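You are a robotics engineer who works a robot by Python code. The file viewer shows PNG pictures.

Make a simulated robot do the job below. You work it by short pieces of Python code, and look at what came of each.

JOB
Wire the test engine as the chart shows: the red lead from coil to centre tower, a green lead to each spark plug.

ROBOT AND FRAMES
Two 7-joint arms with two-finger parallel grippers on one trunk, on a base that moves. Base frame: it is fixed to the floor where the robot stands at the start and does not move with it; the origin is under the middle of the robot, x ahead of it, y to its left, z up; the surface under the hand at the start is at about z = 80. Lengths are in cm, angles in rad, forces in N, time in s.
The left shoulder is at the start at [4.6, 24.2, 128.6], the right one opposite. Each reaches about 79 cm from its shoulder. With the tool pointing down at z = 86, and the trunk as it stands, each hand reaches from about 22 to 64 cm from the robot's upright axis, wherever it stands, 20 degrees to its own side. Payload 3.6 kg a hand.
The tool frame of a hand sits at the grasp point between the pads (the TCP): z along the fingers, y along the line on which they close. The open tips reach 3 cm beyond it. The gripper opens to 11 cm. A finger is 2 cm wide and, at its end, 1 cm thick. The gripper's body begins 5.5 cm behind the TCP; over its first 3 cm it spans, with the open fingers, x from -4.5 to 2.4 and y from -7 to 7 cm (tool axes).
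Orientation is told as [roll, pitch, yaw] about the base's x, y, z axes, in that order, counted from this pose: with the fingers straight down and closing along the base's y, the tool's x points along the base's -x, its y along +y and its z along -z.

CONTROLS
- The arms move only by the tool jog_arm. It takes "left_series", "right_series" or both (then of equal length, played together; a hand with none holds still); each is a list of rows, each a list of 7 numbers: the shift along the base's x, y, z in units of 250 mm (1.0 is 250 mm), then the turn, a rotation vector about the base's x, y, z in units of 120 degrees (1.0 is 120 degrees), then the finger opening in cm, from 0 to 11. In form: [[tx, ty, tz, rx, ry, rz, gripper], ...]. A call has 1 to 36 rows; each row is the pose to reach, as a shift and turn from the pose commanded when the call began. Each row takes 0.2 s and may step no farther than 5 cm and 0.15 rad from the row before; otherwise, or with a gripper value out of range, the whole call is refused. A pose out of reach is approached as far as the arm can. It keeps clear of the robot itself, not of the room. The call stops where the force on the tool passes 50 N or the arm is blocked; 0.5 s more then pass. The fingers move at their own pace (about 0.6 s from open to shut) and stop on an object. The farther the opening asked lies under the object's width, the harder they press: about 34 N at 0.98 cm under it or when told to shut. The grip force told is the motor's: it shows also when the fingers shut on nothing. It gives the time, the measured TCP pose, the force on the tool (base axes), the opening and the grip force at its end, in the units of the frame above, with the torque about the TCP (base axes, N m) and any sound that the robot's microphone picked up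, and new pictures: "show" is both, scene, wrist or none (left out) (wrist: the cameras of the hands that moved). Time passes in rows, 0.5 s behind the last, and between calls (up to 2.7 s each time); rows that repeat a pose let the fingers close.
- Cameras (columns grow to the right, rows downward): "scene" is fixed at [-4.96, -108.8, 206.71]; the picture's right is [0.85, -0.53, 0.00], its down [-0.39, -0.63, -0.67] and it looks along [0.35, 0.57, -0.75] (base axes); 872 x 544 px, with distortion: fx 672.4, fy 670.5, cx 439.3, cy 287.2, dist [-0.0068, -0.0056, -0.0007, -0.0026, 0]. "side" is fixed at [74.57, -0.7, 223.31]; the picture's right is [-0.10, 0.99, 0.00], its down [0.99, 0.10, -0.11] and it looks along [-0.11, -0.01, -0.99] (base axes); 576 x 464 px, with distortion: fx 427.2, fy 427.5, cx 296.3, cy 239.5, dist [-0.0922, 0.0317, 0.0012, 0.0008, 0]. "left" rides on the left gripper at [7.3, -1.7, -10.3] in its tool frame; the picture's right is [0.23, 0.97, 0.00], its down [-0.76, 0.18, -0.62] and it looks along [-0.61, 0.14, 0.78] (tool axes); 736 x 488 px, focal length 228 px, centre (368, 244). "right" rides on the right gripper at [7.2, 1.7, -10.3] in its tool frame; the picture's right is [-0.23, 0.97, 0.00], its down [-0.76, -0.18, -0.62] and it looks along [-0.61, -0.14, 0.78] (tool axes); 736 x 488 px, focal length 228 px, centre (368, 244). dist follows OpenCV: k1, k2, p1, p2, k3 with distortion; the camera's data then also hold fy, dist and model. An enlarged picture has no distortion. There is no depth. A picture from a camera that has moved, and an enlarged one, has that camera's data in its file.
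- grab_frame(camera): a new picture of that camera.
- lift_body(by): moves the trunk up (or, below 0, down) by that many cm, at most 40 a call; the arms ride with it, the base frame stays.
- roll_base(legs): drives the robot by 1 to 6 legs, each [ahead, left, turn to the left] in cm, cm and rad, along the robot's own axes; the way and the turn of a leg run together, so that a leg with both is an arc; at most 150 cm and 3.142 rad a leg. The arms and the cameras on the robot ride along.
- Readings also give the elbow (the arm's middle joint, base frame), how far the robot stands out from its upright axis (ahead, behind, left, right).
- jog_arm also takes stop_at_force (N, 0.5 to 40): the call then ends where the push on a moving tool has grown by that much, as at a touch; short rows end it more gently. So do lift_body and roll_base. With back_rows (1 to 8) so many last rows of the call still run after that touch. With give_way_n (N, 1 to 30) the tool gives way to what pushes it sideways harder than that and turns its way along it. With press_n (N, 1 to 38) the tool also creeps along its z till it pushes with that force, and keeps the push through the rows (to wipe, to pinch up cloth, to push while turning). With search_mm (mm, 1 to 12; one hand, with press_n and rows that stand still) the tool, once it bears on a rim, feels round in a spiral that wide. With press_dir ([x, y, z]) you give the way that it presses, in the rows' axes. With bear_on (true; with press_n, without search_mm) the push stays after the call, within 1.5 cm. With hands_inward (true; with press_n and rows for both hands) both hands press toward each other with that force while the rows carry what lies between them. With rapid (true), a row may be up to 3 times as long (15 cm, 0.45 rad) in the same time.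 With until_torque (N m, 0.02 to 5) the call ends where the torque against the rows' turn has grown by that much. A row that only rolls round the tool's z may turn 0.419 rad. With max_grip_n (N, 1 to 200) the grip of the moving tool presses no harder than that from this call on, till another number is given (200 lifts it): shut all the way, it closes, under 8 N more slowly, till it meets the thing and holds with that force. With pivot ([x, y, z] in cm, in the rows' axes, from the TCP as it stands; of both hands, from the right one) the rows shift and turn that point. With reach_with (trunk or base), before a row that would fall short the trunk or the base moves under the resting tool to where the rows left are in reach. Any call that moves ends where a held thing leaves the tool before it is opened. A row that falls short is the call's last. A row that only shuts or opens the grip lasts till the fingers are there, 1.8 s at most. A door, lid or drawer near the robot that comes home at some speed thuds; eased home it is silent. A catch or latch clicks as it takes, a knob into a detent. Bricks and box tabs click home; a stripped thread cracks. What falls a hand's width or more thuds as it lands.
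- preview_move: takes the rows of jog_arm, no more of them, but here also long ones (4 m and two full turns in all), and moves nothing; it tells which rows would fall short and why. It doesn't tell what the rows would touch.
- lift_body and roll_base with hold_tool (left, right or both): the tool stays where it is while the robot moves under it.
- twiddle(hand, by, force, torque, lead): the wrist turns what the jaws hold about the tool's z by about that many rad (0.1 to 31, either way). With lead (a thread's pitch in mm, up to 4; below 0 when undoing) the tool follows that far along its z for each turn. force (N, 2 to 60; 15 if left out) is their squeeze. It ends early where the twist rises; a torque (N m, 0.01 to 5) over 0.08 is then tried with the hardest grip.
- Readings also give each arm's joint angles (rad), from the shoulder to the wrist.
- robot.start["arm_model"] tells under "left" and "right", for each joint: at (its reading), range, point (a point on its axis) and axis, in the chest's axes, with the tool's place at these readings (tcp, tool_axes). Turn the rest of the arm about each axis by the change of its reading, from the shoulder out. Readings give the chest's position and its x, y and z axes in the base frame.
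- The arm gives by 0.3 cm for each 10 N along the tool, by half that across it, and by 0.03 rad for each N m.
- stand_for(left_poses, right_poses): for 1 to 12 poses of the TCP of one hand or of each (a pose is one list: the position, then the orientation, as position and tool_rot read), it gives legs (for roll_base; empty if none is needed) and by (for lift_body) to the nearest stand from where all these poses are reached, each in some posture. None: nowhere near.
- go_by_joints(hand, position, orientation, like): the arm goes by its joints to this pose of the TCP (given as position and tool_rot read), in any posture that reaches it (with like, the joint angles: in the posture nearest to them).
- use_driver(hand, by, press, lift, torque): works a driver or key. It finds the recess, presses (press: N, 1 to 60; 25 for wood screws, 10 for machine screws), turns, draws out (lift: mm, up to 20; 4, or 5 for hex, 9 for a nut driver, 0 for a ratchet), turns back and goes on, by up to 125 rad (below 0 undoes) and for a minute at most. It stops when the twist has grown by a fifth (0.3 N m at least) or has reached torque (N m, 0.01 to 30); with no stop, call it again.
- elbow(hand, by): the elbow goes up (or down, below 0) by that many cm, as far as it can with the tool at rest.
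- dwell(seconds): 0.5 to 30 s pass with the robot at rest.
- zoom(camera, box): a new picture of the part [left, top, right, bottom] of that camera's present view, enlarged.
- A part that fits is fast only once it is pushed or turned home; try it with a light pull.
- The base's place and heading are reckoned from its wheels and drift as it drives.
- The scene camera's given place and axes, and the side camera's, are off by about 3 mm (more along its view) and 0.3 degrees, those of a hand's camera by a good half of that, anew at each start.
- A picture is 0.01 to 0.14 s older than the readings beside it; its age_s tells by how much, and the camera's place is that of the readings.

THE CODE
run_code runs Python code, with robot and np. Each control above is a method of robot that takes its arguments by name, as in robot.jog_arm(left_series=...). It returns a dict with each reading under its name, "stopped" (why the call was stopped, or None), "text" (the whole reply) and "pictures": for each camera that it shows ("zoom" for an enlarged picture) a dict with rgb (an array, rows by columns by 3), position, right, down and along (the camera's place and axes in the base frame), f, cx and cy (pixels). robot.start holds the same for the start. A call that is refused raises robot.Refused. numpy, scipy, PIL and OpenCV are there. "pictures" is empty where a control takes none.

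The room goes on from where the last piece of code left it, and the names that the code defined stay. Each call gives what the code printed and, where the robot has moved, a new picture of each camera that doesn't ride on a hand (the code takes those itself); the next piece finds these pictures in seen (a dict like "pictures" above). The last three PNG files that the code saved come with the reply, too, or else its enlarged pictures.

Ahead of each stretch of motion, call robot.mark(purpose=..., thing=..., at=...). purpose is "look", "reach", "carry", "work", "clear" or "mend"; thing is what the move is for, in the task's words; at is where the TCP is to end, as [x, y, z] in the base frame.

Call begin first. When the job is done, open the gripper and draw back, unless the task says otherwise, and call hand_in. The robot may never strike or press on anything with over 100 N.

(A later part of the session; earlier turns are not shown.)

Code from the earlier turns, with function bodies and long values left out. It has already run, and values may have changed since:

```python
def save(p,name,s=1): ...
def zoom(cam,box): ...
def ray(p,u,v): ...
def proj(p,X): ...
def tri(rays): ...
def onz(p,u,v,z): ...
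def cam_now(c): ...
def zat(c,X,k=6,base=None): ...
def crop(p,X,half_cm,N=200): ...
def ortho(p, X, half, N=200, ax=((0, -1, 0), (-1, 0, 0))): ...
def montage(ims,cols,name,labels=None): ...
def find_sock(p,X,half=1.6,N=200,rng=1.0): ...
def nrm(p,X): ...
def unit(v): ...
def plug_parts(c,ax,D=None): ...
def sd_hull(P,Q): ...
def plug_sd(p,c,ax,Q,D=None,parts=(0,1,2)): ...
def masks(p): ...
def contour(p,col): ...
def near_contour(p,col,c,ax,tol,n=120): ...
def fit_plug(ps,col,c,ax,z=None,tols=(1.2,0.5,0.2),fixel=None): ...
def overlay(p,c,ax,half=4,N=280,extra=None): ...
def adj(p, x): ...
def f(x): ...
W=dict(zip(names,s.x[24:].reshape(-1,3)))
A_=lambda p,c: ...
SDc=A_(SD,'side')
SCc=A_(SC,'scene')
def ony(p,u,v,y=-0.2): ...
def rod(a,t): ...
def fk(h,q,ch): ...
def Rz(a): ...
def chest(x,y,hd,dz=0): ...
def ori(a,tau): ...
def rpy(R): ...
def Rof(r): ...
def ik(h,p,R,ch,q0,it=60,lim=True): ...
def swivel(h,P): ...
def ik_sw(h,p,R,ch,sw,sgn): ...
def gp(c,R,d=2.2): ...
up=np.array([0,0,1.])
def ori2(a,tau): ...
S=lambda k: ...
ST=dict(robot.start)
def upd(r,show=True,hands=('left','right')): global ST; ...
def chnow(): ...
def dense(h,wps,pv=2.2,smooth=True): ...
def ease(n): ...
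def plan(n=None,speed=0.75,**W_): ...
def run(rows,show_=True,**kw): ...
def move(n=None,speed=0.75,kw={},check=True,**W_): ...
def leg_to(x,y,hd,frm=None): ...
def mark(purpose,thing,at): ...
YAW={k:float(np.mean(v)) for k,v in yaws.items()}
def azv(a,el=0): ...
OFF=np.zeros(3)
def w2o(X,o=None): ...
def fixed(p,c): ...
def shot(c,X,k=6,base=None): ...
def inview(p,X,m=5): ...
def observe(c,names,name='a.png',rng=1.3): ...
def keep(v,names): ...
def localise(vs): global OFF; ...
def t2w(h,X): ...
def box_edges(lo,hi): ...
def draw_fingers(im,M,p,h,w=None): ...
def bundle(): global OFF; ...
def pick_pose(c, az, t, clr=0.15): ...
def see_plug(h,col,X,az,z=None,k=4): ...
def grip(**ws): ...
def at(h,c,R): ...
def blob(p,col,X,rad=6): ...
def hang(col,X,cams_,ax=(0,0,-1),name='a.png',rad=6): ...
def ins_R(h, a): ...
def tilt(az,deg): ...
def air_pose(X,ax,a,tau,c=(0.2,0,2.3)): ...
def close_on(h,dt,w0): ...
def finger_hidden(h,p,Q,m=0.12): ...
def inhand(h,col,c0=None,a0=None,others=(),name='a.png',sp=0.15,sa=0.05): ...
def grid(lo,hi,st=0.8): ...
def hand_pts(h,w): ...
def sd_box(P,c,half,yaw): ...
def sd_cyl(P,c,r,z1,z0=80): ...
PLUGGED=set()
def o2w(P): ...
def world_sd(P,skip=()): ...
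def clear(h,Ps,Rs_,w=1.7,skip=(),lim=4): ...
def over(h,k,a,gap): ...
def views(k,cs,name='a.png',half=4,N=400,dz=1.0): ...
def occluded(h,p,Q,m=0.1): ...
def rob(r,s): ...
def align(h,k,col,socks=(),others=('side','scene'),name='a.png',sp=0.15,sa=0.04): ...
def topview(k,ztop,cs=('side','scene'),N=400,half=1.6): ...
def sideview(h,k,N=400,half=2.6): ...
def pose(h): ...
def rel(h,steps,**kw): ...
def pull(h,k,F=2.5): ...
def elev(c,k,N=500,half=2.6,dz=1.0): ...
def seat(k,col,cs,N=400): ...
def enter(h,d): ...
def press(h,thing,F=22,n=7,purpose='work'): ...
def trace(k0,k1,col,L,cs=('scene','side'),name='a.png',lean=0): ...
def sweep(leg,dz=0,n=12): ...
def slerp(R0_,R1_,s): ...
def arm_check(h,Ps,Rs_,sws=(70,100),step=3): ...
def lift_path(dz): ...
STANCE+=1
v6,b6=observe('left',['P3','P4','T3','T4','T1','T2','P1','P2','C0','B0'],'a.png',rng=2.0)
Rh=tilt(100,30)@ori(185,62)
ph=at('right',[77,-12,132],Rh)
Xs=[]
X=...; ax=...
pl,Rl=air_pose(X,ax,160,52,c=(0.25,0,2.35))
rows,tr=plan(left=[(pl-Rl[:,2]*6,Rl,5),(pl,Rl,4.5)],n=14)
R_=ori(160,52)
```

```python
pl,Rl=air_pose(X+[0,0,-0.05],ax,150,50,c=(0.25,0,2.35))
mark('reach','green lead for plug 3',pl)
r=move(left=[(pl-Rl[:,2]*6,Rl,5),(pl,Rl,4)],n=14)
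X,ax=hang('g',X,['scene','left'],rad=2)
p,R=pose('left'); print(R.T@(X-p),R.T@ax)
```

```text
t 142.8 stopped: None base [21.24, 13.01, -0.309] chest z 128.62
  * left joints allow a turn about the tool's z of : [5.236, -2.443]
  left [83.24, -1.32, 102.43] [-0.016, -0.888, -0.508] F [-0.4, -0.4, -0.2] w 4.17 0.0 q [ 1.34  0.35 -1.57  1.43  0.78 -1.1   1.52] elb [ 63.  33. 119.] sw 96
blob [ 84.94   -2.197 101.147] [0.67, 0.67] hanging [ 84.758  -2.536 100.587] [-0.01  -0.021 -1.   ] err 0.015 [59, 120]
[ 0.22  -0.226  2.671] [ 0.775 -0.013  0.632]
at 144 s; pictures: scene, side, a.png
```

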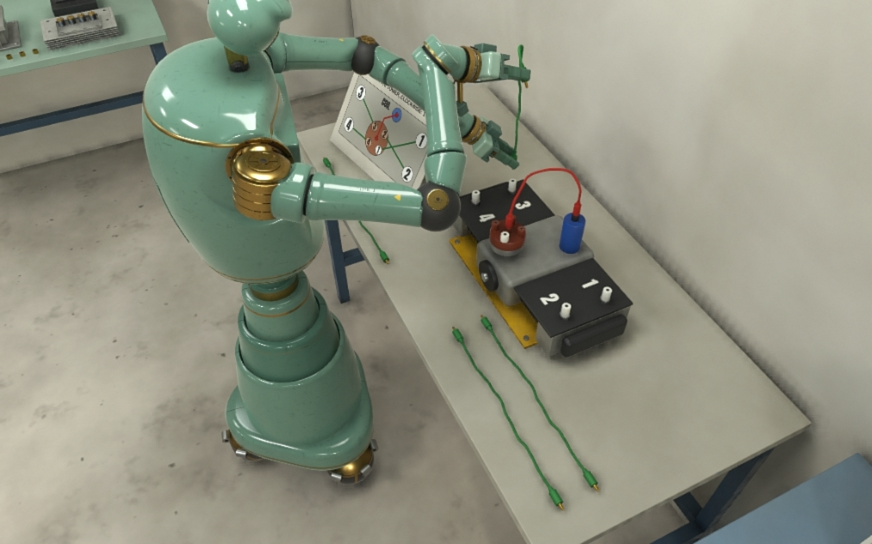

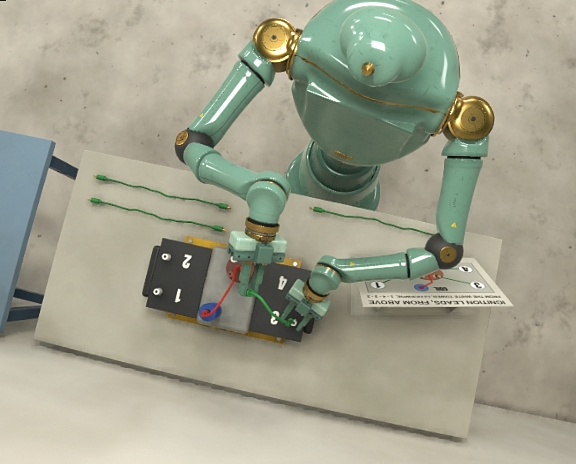

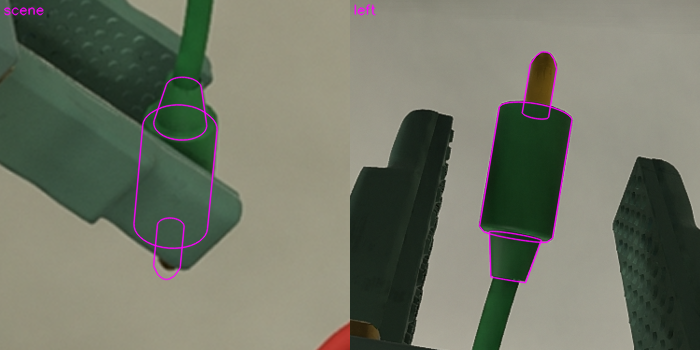

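```python
r=close_on('left',[-0.05,-0.25,0.25],3.4)
inhand('left','g',[0.27,0,2.42],R.T@ax*[1,0,1],('scene',),'c.png',sp=0.2)
pl,Rl=over('left','P3',163,0.7); Rr=ins_R('right',185); pr=at('right',[68,-14,112],Rr)
rows,tr=plan(left=[(pl+[0,0,1.5],Rl),(pl,Rl)],right=[(pr,Rr)],n=15)
t=robot.preview_move(**rows)['text']; print(t)
for h in tr: clear(h,*tr[h])
clear('left',[pl-2.1*up],[Rl])
if t.startswith('every'):
    mark('carry','green lead for plug 3',pl); r=run(rows)
    dl,al=align('left','P3','g',['P3'],name='b.png')
    montage(topview('P3',W['P3'][2]+dl[2]+4.15)+[sideview('left','P3')],3,'a.png')
```

```text
t 147.1 stopped: None base [21.24, 13.01, -0.309] chest z 128.62
  * left_mean force : [0.31, -0.24, 0.29]
  * right_mean force : [0.09, -0.09, -0.52]
  * left joints allow a turn about the tool's z of : [5.236, -2.443]
  left [83.43, -1.87, 102.3] [-0.018, -0.887, -0.498] F [0.6, 0.2, -1.4] w 1.54 33.6 q [ 1.34  0.34 -1.57  1.4   0.78 -1.11  1.52] elb [ 63.  33. 119.] sw 96
left in hand [0.365 0.084 2.364] angle 51.2 side 0.1 tip [2.57  0.091 4.139] shift [-0.004  0.077  0.073] [150, 115]
every row is in reach
left clearance [('fing-P3', 2.6)]
right clearance []
left clearance [('fing-P3', 0.5), ('cam-P4', 3.2)]
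t 152.5 stopped: None base [21.24, 13.01, -0.309] chest z 128.66
  * left joints allow a turn about the tool's z of : [5.236, -2.269]
  * right joints allow a turn about the tool's z of : [2.618, -5.411]
  left [84.4, -1.35, 98.27] [-0.003, -0.898, -0.3] F [0.6, -0.1, 0.5] w 1.54 34.0 q [ 1.24  0.23 -1.55  1.24  0.66 -1.23  1.73] elb [ 61.  30. 117.] sw 100
  right [65.83, -14.25, 113.11] [-0.009, -1.078, 0.098] F [-0.1, -0.1, 0.0] w 1.54 33.7 q [ 0.84  0.72 -0.87  2.23  0.79 -1.41  1.2 ] elb [ 30. -35. 112.] sw 121
P3 [-0.504  0.024] 8.8; 
 left in hand [0.38  0.146 2.352] 50.6 -0.1 delta [0.009 0.073 0.218] [150, 70, 105] | tip-socket [ 0.03  -0.033  0.847] axis [ 0.014 -0.008 -1.   ]
picture right [-0.167 -0.986  0.   ]
at 152 s; pictures: scene, side, c.png, b.png, a.png
```

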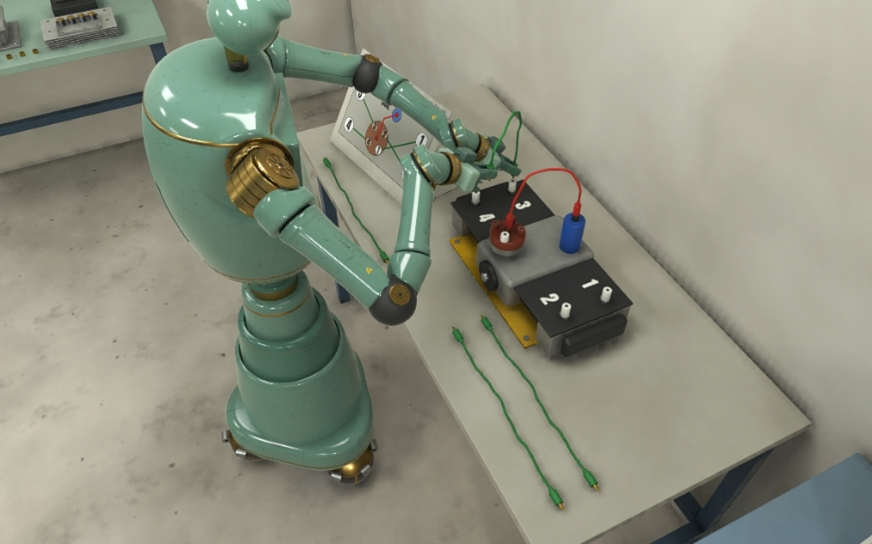

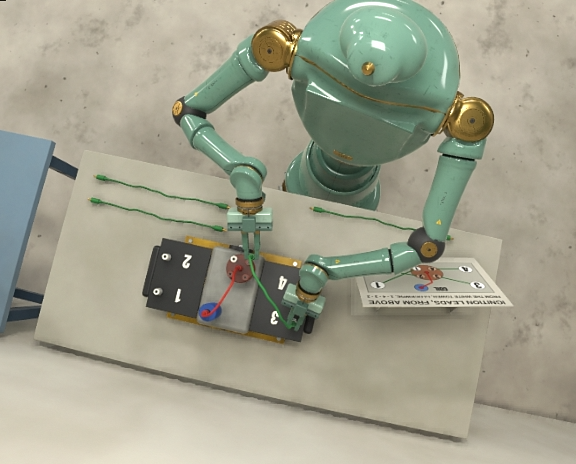

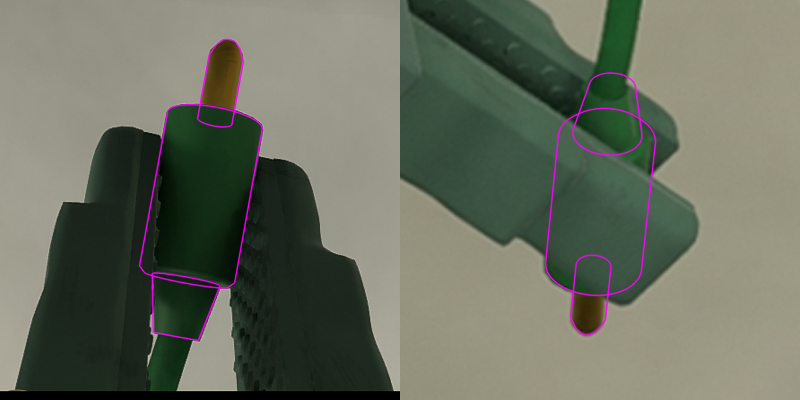

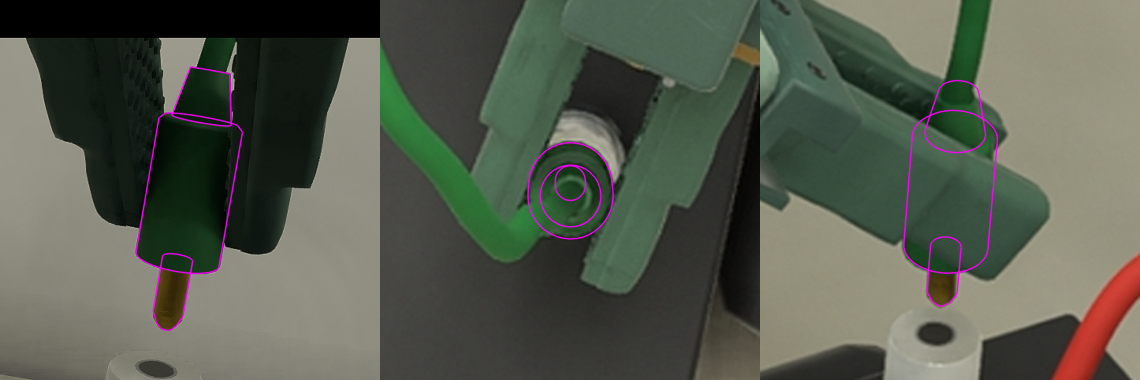

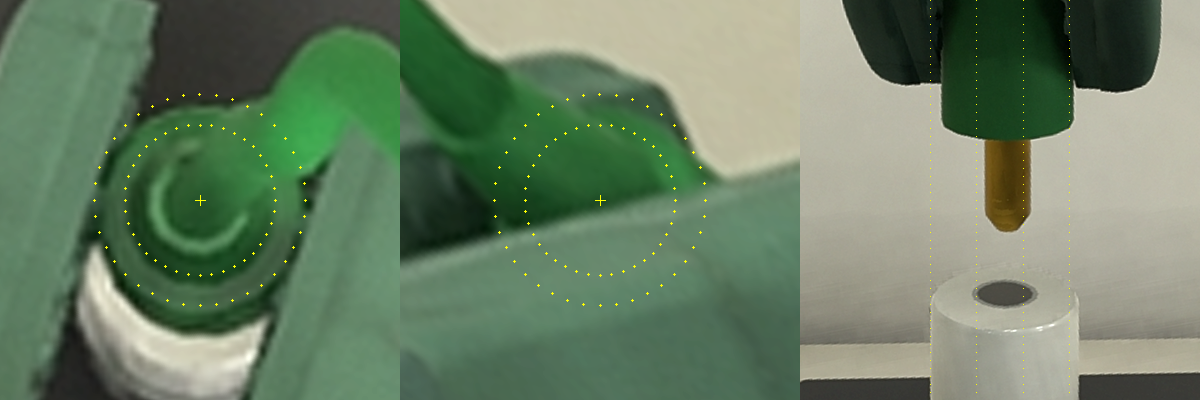

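```python
def pull(h,k,F=4.0):
    F0=ST[h+'_force'][2]; im0=sideview(h,k)
    zs=np.r_[np.array([0.25,0.45,0.58])*F0/22,0.58*F0/22+0.08*np.arange(1,12)]
    r=rel(h,[-press.ff*0.5*min(1,z/0.6)+[0,0,z] for z in zs],stop_at_force=float(F0+F))
    montage([im0,sideview(h,k)]+seat(k,'g',['scene']),4,'a.png'); return r
r=press('left','green lead for plug 3',n=9)
if 'snap' in str(r.get('heard')): r=pull('left','P3')
else: montage([sideview('left','P3')],1,'a.png')
```

```text
t 154.8 stopped: None base [21.23, 13.01, -0.309] chest z 128.76
  * left_mean force : [-2.14, 3.48, 16.27]
  * right_mean force : [-0.24, 0.08, 0.0]
  * left joints allow a turn about the tool's z of : [5.236, -2.269]
  * heard : snap
  left [84.37, -1.26, 95.96] [-0.001, -0.908, -0.299] F [-3.1, 4.0, 21.6] w 1.54 33.9 q [ 1.2   0.2  -1.56  1.17  0.59 -1.17  1.73] elb [ 60.  29. 115.] sw 100
picture right [-0.169 -0.986  0.   ]
t 158.0 stopped: None base [21.23, 13.0, -0.309] chest z 128.77
  * left joints allow a turn about the tool's z of : [5.236, -2.269]
  left [84.48, -1.34, 96.23] [-0.009, -0.887, -0.294] F [-2.0, 0.3, -3.7] w 1.54 33.8 q [ 1.21  0.21 -1.55  1.19  0.62 -1.19  1.72] elb [ 61.  29. 115.] sw 101
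picture right [-0.17  -0.985  0.   ]
at 158 s; pictures: scene, side, a.png
```

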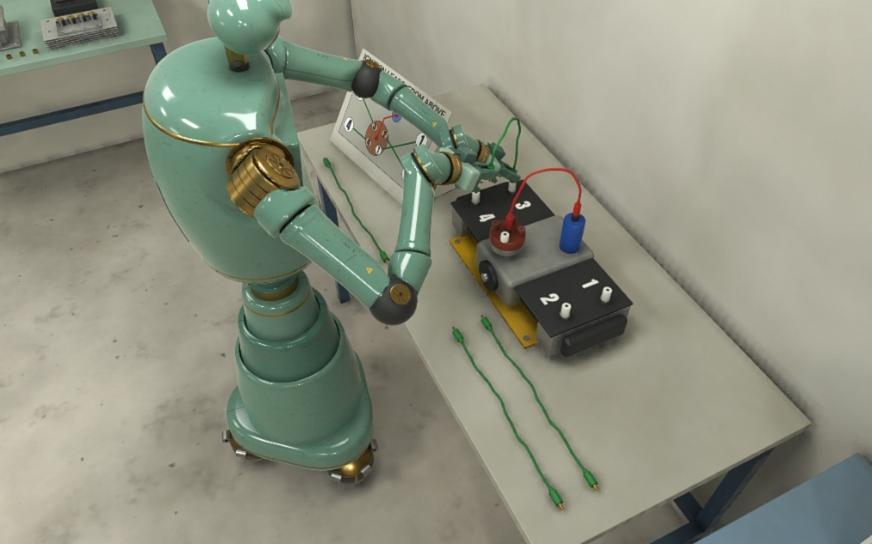

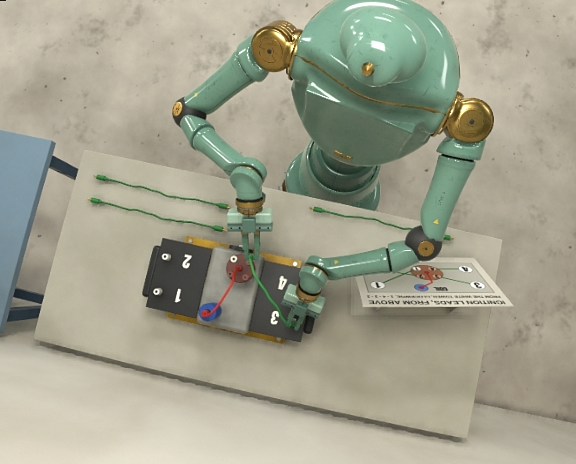

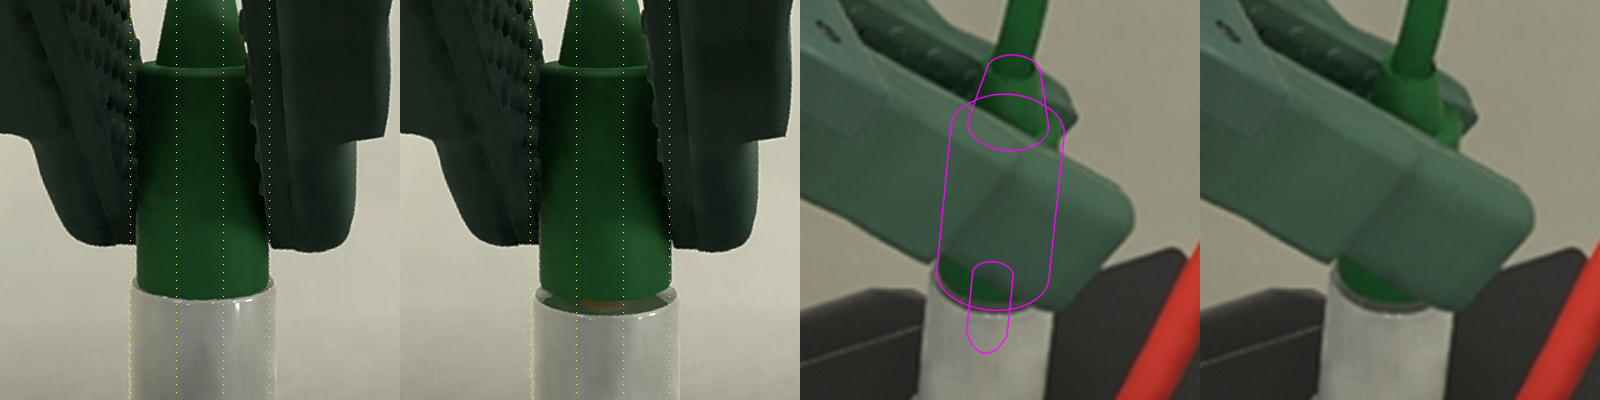

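```python
mark('mend','green lead for plug 3',pose('left')[0])
r=rel('left',[(0,0,0.3),(0,0,0.8),(0,0,1.3),(0,0,1.5)])
dl,al=align('left','P3','g',['P3'],name='b.png')
montage(topview('P3',W['P3'][2]+dl[2]+4.15)+[sideview('left','P3')],3,'a.png')
```

```text
t 159.0 stopped: None base [21.24, 13.01, -0.309] chest z 128.66
  * left joints allow a turn about the tool's z of : [5.236, -2.269]
  * heard : pop
  left [84.35, -1.3, 97.85] [-0.007, -0.895, -0.294] F [-0.3, 0.7, 0.0] w 1.54 33.9 q [ 1.22  0.22 -1.52  1.23  0.64 -1.23  1.71] elb [ 61.  30. 116.] sw 101
P3 [-0.312  0.04 ] 6.7; 
 left in hand [0.357 0.092 2.326] 50.4 -0.1 delta [-0.023  0.027  0.14 ] [150, 68, 110] | tip-socket [ 0.078 -0.011  0.496] axis [ 0.012 -0.011 -1.   ]
picture right [-0.174 -0.985  0.   ]
at 159 s; pictures: scene, side, b.png, a.png
```

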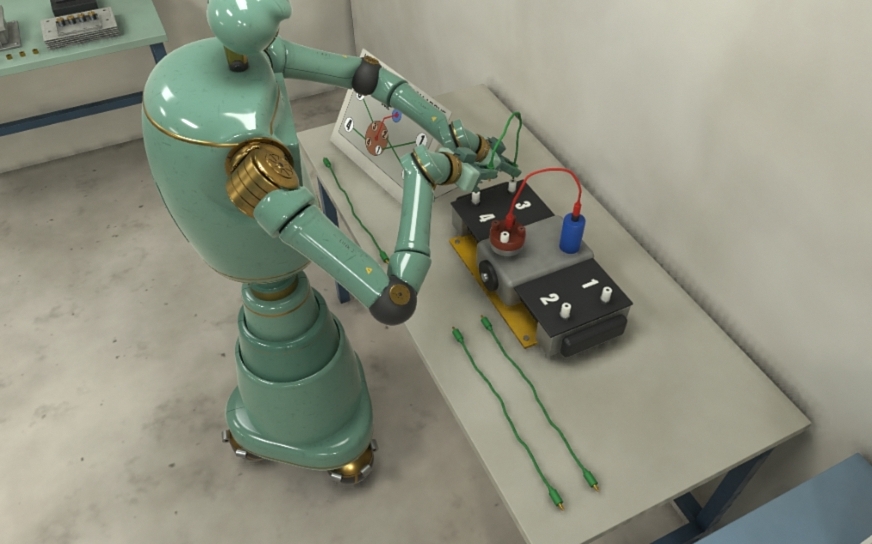

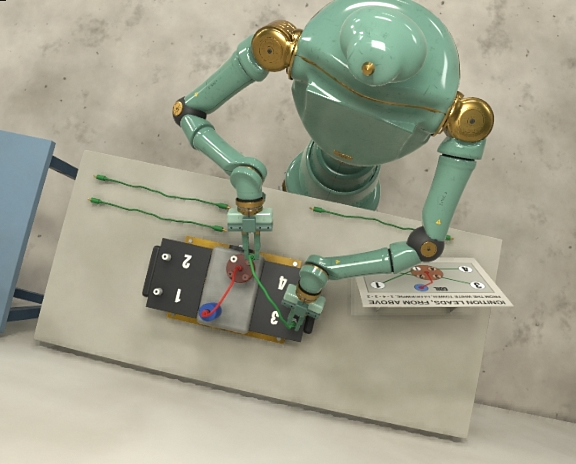

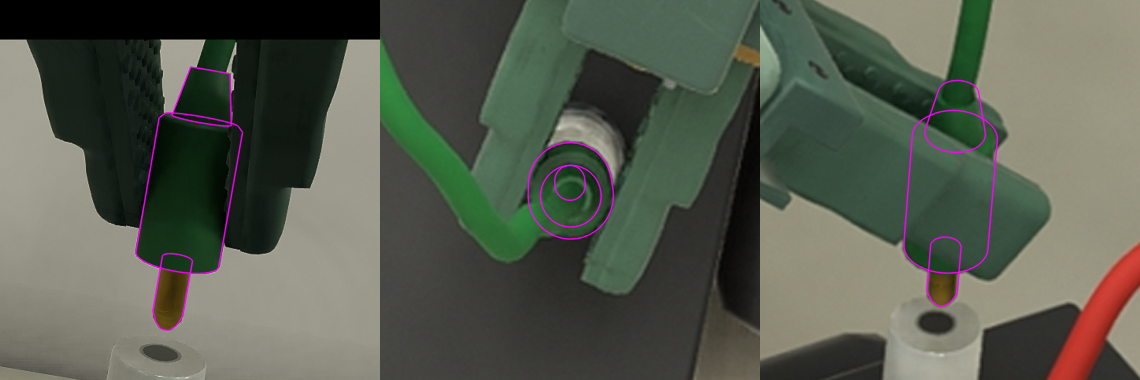

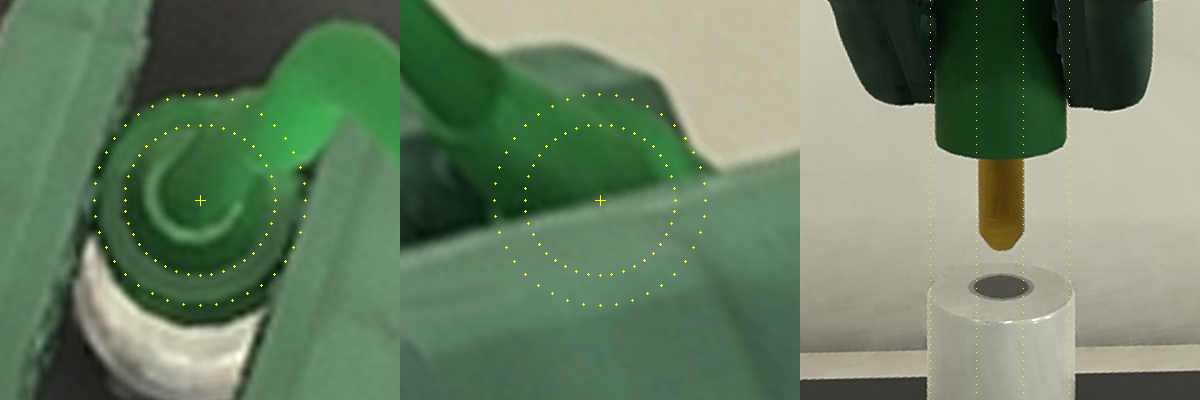

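```python
r=press('left','green lead for plug 3',n=8,purpose='mend'); ims=[sideview('left','P3')]
def fkz(h): return fk(h,ST[h+'_joint angles'],chnow())[0][2]
print('fkz',fkz('left'))
r=rel('left',[(0,0,0.4),(0,0,0.75),(0,0,0.8)]); tot=0.8; print('fkz',fkz('left'))
for i in range(6):
    F=ST['left_force'][2]
    if F<-4.2: break
    s=float(np.clip((F+5)/45,0.05,0.2)); tot+=s
    r=rel('left',[(0,0,s)]*2,show_=False); print(round(tot,2),r['left_force'],r.get('left_mean force'),r['left_torque'],round(fkz('left'),3),r['chest position'][2],r.get('heard'))
    if r['left_force'][2]<-1: ims.append(sideview('left','P3'))
    if tot>1.3: break
montage(ims,len(ims),'a.png')
```

```text
t 160.8 stopped: None base [21.24, 13.01, -0.309] chest z 128.69
  * left_mean force : [-1.17, 3.55, 14.91]
  * right_mean force : [-0.29, -0.02, 0.03]
  * left joints allow a turn about the tool's z of : [5.236, -2.269]
  * heard : snap
  left [84.33, -1.27, 95.98] [-0.001, -0.907, -0.299] F [-0.9, 3.9, 19.4] w 1.54 33.9 q [ 1.19  0.2  -1.53  1.18  0.58 -1.18  1.72] elb [ 61.  30. 115.] sw 101
picture right [-0.177 -0.984  0.   ]
fkz 96.00898175002057
t 161.6 stopped: None base [21.23, 13.0, -0.309] chest z 128.64
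  * left joints allow a turn about the tool's z of : [5.236, -2.269]
  left [84.37, -1.29, 96.0] [-0.001, -0.895, -0.298] F [-0.5, 5.2, 3.6] w 1.54 34.2 q [ 1.19  0.2  -1.53  1.18  0.6  -1.18  1.71] elb [ 61.  30. 115.] sw 102
fkz 95.94332432031072
0.99 [-0.8, 3.8, 0.2] None [0.13, 0.06, 0.02] 95.986 128.64 None
1.11 [-1.5, 3.2, -1.1] None [0.15, 0.1, 0.04] 95.967 128.67 None
picture right [-0.164 -0.987  0.   ]
1.19 [-1.1, 3.4, -0.4] None [0.13, 0.1, 0.03] 96.112 128.75 None
1.3 [-0.9, 3.0, -1.4] None [0.13, 0.12, 0.04] 96.049 128.75 None
picture right [-0.169 -0.986  0.   ]
1.38 [-2.5, 3.1, -3.8] None [0.16, 0.28, 0.0] 96.077 128.75 None
picture right [-0.171 -0.985  0.   ]
at 164 s; pictures: scene, side, a.png
```

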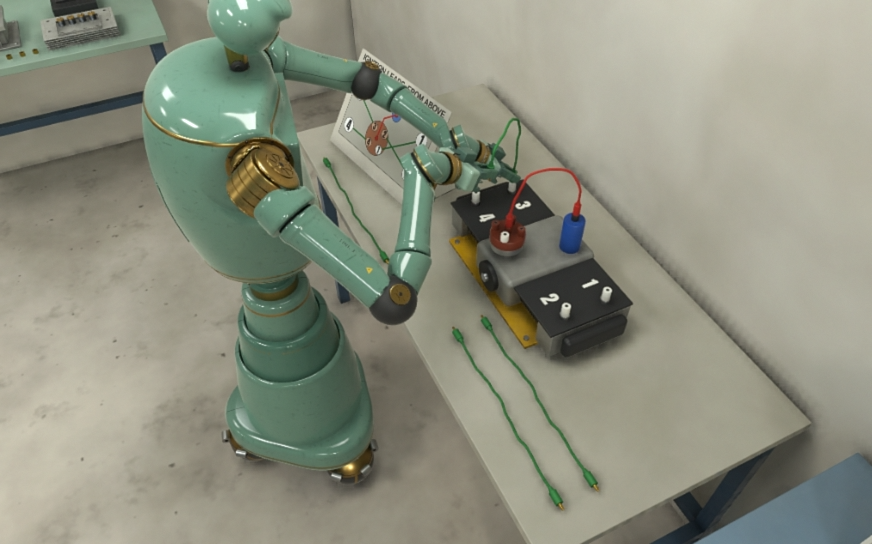

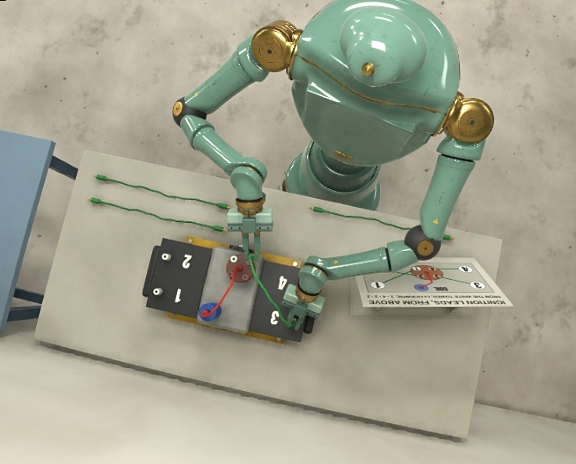

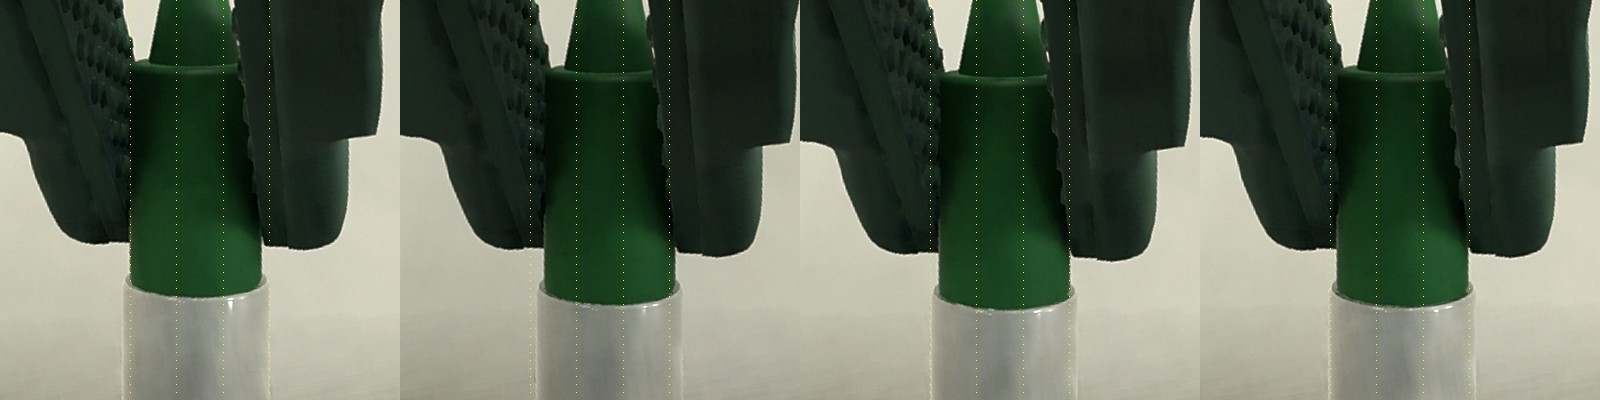

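```python
def gapview(h,k,N=400):
    X=w2o(W[k]); z=shot(h,X,6); e=unit(np.cross(X-z['position'],up)); im=ortho(z,X-0.2*up,1.2,N,(e,-up))[0]
    return np.clip(im.astype(float)*1.3,0,255).astype(np.uint8)
ims=[gapview('left','P3')]
r=rel('left',[(0,0,0.1)]*3); ims.append(gapview('left','P3')); print(fkz('left'))
montage(ims,len(ims),'a.png')
```

```text
t 164.9 stopped: None base [21.23, 13.01, -0.309] chest z 128.75
  * left_mean force : [-3.38, 4.36, -4.09]
  * right_mean force : [0.16, -0.6, 0.01]
  * left joints allow a turn about the tool's z of : [5.236, -2.269]
  left [84.44, -1.4, 96.24] [0.001, -0.882, -0.299] F [-2.6, 4.6, -4.1] w 1.54 34.5 q [ 1.19  0.2  -1.52  1.18  0.62 -1.19  1.7 ] elb [ 61.  29. 115.] sw 102
96.22675003284701
at 165 s; pictures: scene, side, a.png
```

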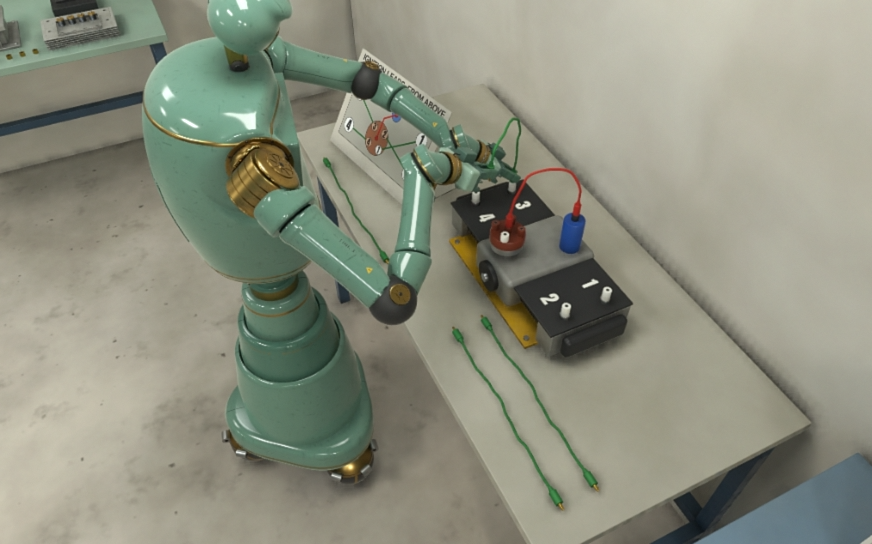

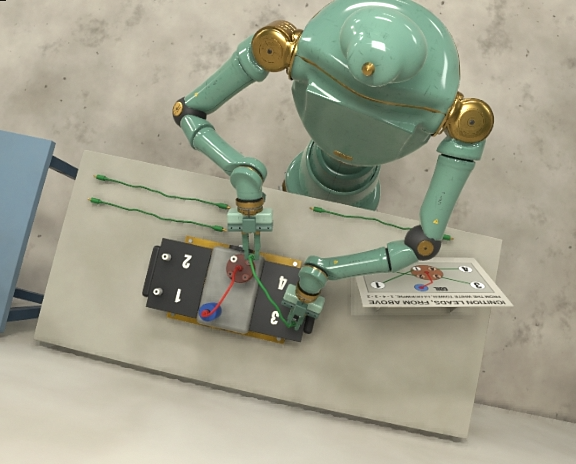

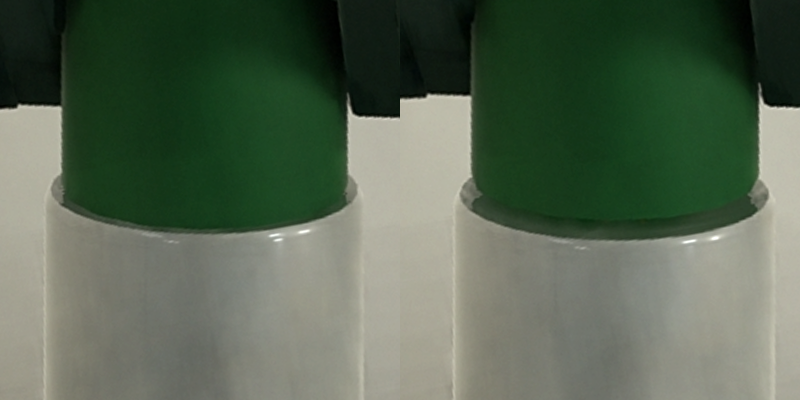

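```python
r=rel('left',[(-0.05,0.06,0.3),(-0.08,0.08,0.8),(-0.08,0.06,1.2),(-0.08,0.06,1.4)])
montage([sideview('left','P3')]+topview('P3',W['P3'][2]+4.3),3,'b.png')
r=press('left','green lead for plug 3',n=8,purpose='mend')
def pull(h,k,F=1.5):
    F0=robot_force(h)[2]; im0=gapview(h,k)
    zs=np.r_[np.array([0.35,0.6,0.78])*F0/22,0.78*F0/22+0.08*np.arange(1,8)]
    r=rel(h,[-press.ff*0.6*min(1,z/0.8)+[0,0,z] for z in zs],stop_at_force=float(F0+F)); print('torque',r[h+'_torque'])
    montage([im0,gapview(h,k)]+seat(k,'g',['scene']),4,'a.png'); return r
robot_force=lambda h: ST[h+'_force']
if 'snap' in str(r.get('heard')): r=pull('left','P3')
else: montage([sideview('left','P3')],1,'a.png')
```

```text
t 166.1 stopped: None base [21.24, 13.0, -0.309] chest z 128.74
  * left joints allow a turn about the tool's z of : [5.236, -2.269]
  * heard : pop
  left [84.61, -1.32, 97.9] [-0.01, -0.897, -0.295] F [-0.3, -0.2, -0.5] w 1.54 34.1 q [ 1.21  0.22 -1.5   1.23  0.63 -1.23  1.7 ] elb [ 61.  30. 116.] sw 102
picture right [-0.172 -0.985  0.   ]
t 168.0 stopped: None base [21.23, 13.01, -0.309] chest z 128.65
  * left_mean force : [-3.14, 2.79, 14.84]
  * right_mean force : [0.07, 0.34, -0.14]
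  * left joints allow a turn about the tool's z of : [5.236, -2.269]
  * heard : snap
  left [84.43, -1.34, 95.82] [-0.004, -0.905, -0.297] F [-3.5, 3.3, 19.4] w 1.54 34.2 q [ 1.17  0.2  -1.51  1.17  0.57 -1.18  1.7 ] elb [ 60.  29. 115.] sw 103
t 170.3 stopped: None base [21.23, 13.0, -0.309] chest z 128.78
  * left joints allow a turn about the tool's z of : [5.236, -2.269]
  left [84.45, -1.3, 96.0] [-0.005, -0.888, -0.296] F [-1.3, 0.4, -0.7] w 1.54 33.9 q [ 1.18  0.21 -1.5   1.19  0.6  -1.19  1.69] elb [ 60.  29. 115.] sw 103
torque [0.06, 0.13, -0.02]
at 170 s; pictures: scene, side, b.png, a.png
```

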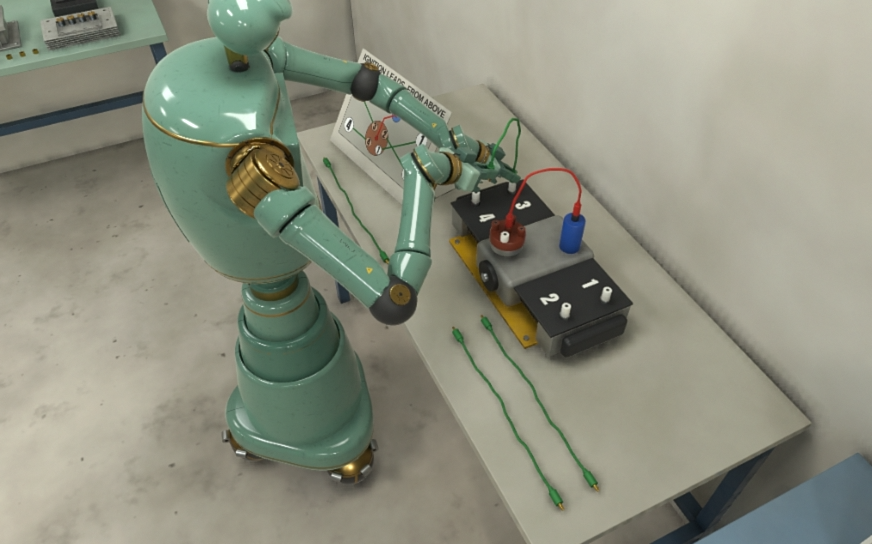

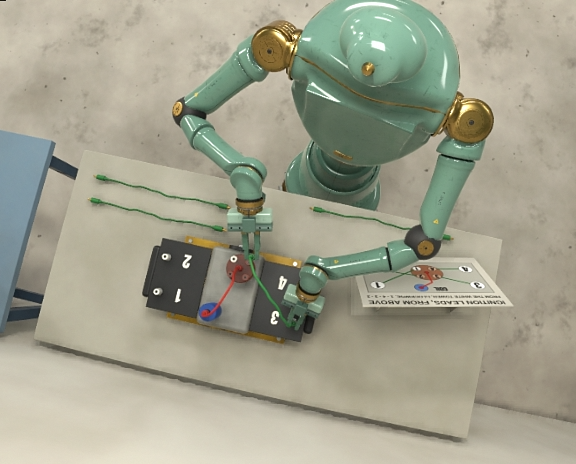

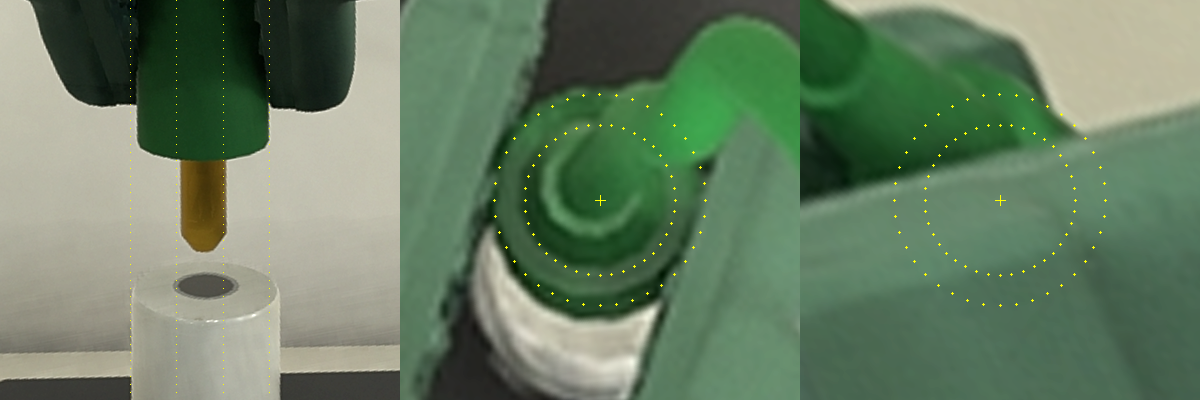

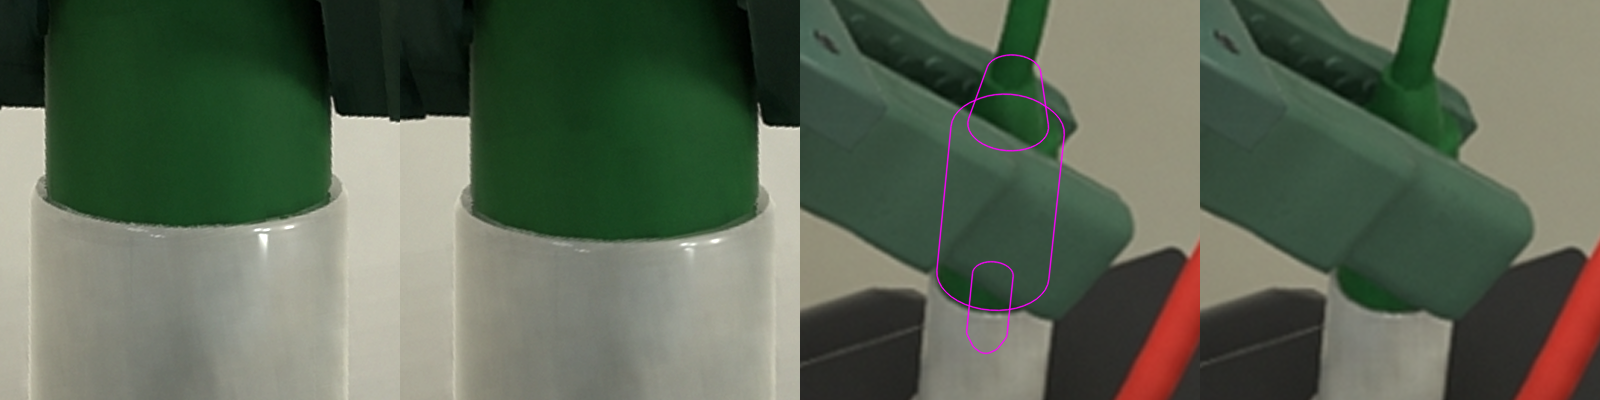

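```python
r=rel('left',[(0,0,0.07),(0,0,0.13),(0,0,0.13)]); print(r['left_torque'])
montage([gapview('left','P3')],1,'a.png')
```

```text
t 171.0 stopped: None base [21.23, 13.01, -0.309] chest z 128.79
  * left joints allow a turn about the tool's z of : [5.236, -2.269]
  left [84.45, -1.36, 96.07] [-0.008, -0.885, -0.295] F [-3.3, 1.2, -4.6] w 1.54 34.2 q [ 1.18  0.21 -1.5   1.19  0.61 -1.19  1.68] elb [ 60.  29. 115.] sw 103
[0.06, 0.25, 0.01]
at 171 s; pictures: scene, side, a.png
```

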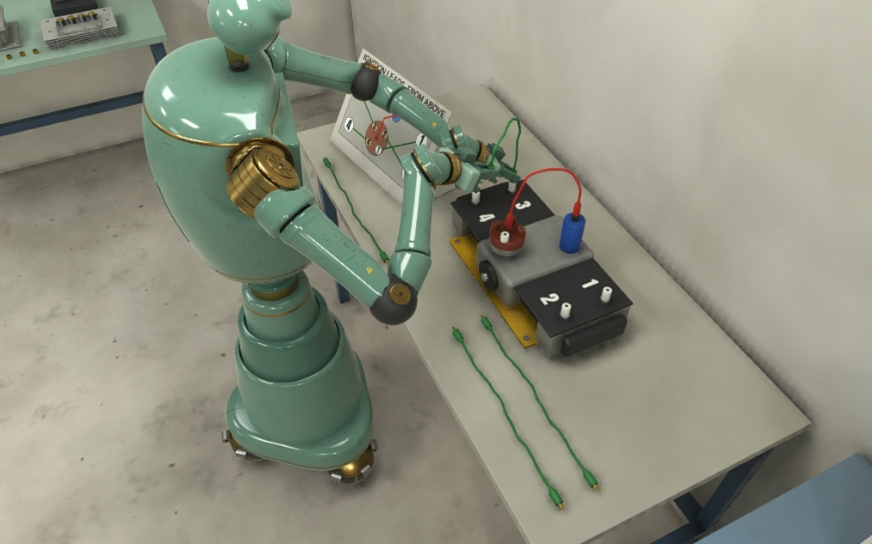

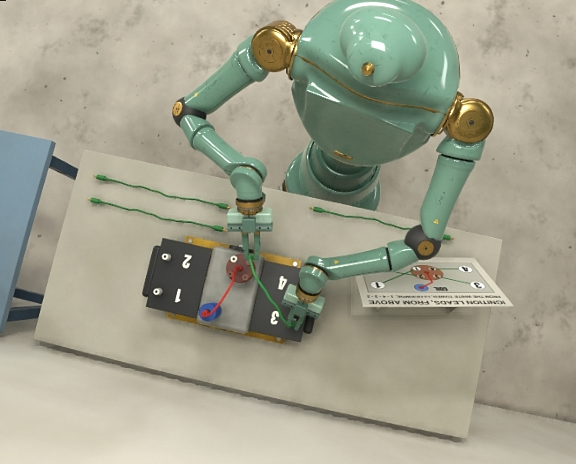

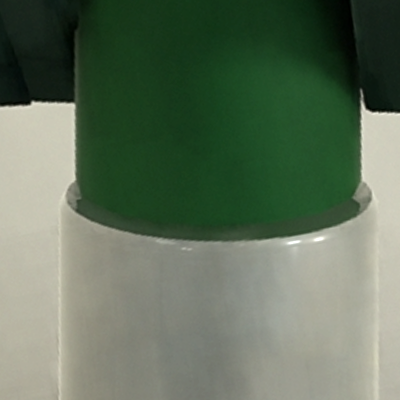

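```python
def letgo(h,k,thing,to,w=2.8,dn=0.95):
    r=rel(h,[(0,0,-dn*0.6),(0,0,-dn),(0,0,-dn)])
    mark('clear',thing,to)
    r=rel(h,[(0,0,0.35),(0,0,0.35,w)]); PLUGGED.add(k)
    montage([gapview(h,k),sideview(h,k)],2,'c.png')
pgl,Rgl=pick_pose(w2o(W['C1']),YAW['C1']+np.degrees(OFF[2]),30,0.2)
letgo('left','P3','green lead for plug 3',pgl+[0,0,8])
inhand('right','g',others=('side','scene'),name='b.png')
p,R=pose('left'); pr,Rr=over('right','T3',138,0.8)
rows,tr=plan(left=[(p-R[:,2]*8,R,3.6),(np.array([60,22,110.]),slerp(R,Rgl,0.45)),(pgl+[0,0,14],Rgl),(pgl+[0,0,3.5],Rgl)])
print(len(rows['left_series']),robot.preview_move(**rows)['text']); clear('left',*tr['left'],w=3.6); arm_check('left',*tr['left'],sws=(80,105),step=4)
```

```text
t 171.9 stopped: None base [21.23, 13.01, -0.309] chest z 128.79
  * left joints allow a turn about the tool's z of : [5.236, -2.269]
  left [84.4, -1.34, 96.05] [-0.009, -0.899, -0.295] F [-6.1, 2.6, 9.1] w 1.54 33.8 q [ 1.17  0.2  -1.5   1.18  0.58 -1.18  1.69] elb [ 60.  30. 114.] sw 104
t 172.9 stopped: None base [21.24, 13.0, -0.309] chest z 128.74
  * left joints allow a turn about the tool's z of : [5.236, -2.269]
  left [84.55, -1.45, 95.84] [-0.005, -0.896, -0.297] F [-0.3, 0.4, -0.6] w 2.87 0.1 q [ 1.17  0.2  -1.5   1.18  0.58 -1.18  1.69] elb [ 60.  29. 115.] sw 104
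picture right [-0.168 -0.986  0.   ]
right in hand [-0.139 -0.025  2.737] angle 64.4 side 0.5 tip [ 2.413 -0.002  3.96 ] shift [ 0.09  -0.071  0.037] [150, 121, 103]
32 left hand would fall short: row 15, 16, 17, 18, 19, 20, 21, 22, 23, 24 (row 15: joint 4 at its end (1 is at the shoulder); short by 0.9 cm and 0.017 rad; another posture of the arm reaches the last pose; with reach_with the robot looks for a place from which the rows are in reach)
left clearance [('fing-P3', 0.8), ('cam-P4', 2.8), ('fing-table', 3.7)]
left sw 80 [[1.3, 0.8, -1.2, 2.0], [1.8, 0.9, -1.4, 2.0], [2.3, 1.4, -1.6, 1.7], [2.6, 1.8, -1.8, 1.4], [2.6, 1.8, -1.9, 0.9], [2.5, 1.6, -2.2, 0.5], [2.3, 1.3, -2.1, 0.4], [2.2, 1.2, -2.0, 0.3]] []
left sw 105 [[1.3, 0.6, -1.3, 1.7], [1.8, 0.8, -1.6, 1.8], [2.3, 1.4, -2.0, 1.7], [2.6, 2.0, -2.4, 1.6], [2.6, 2.1, -2.6, 1.1], [2.5, 1.9, -2.8, 0.7], [2.3, 1.3, -2.4, 0.2], [2.2, 1.2, -2.3, 0.1]] []
at 173 s; pictures: scene, side, c.png, b.png
```

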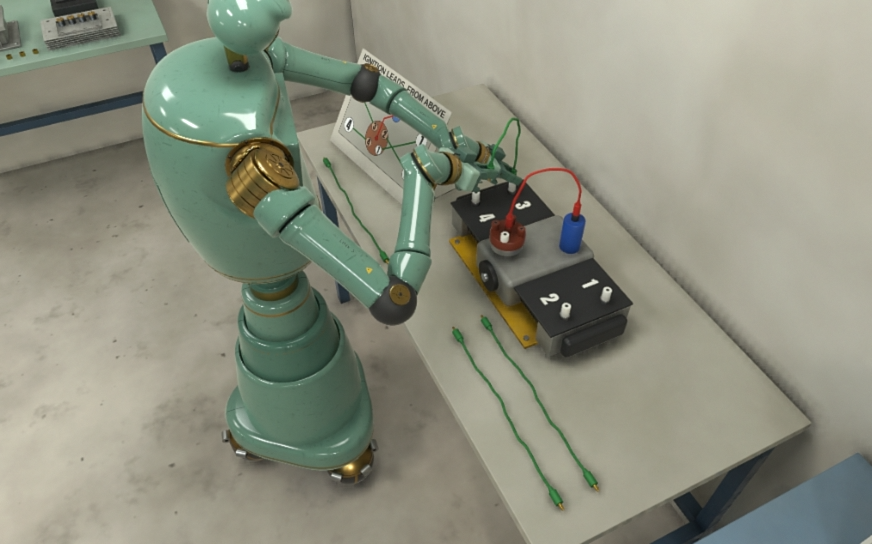

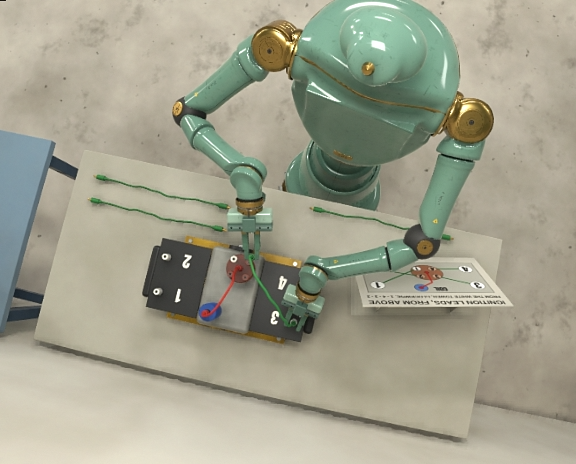

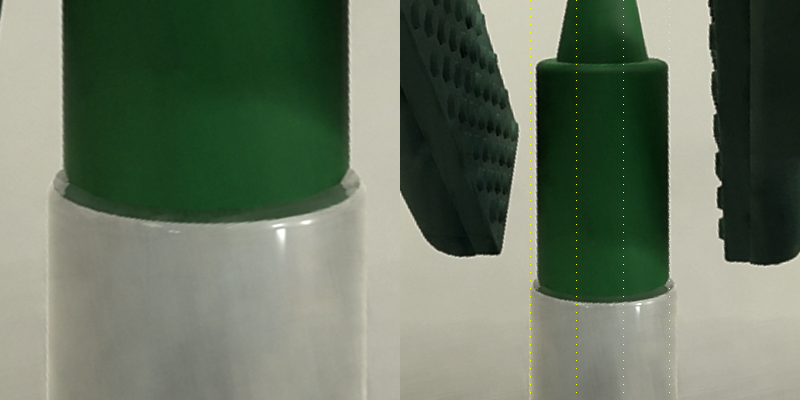

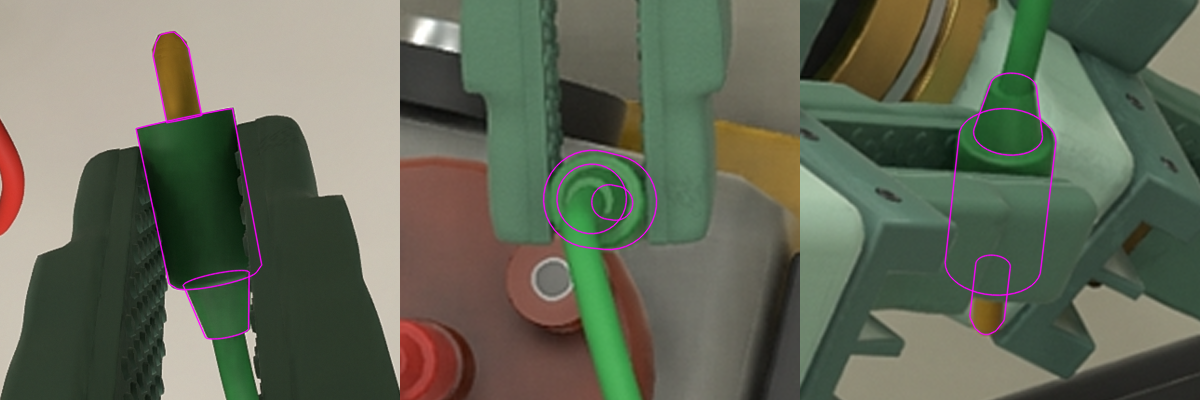

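```python
mark('mend','green lead for plug 3',pose('left')[0])
r=rel('left',[(-0.1,0.06,0.3,2.3),(-0.1,0.06,0.3,0)])
r=press('left','green lead for plug 3',n=5,purpose='mend')
mark('clear','green lead for plug 3',[58,24,110])
r=rel('left',[(0,0,0.4),(0,0,0.7),(0,0,0.7,2.8)])
montage([gapview('left','P3'),gapview('right','TC'),gapview('right','coil'),gapview('left','coil')],4,'a.png')
```

```text
t 173.6 stopped: None base [21.24, 13.0, -0.309] chest z 128.73
  * left joints allow a turn about the tool's z of : [5.236, -2.269]
  left [84.37, -1.35, 96.0] [-0.01, -0.895, -0.294] F [0.3, -3.1, -0.3] w 1.55 34.6 q [ 1.17  0.21 -1.49  1.18  0.58 -1.18  1.69] elb [ 60.  30. 114.] sw 104
t 174.9 stopped: None base [21.23, 13.01, -0.309] chest z 128.71
  * left joints allow a turn about the tool's z of : [5.236, -2.269]
  left [84.32, -1.37, 95.94] [-0.007, -0.914, -0.295] F [-2.1, 1.3, 22.6] w 1.55 33.6 q [ 1.16  0.2  -1.49  1.17  0.55 -1.17  1.7 ] elb [ 60.  29. 114.] sw 104
t 175.8 stopped: None base [21.24, 13.0, -0.309] chest z 128.75
  * left joints allow a turn about the tool's z of : [5.236, -2.269]
  left [84.29, -1.26, 95.51] [-0.004, -0.897, -0.298] F [-0.7, -0.4, -0.1] w 2.75 0.1 q [ 1.16  0.2  -1.49  1.17  0.56 -1.18  1.68] elb [ 60.  30. 114.] sw 104
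at 176 s; pictures: scene, side, a.png
```

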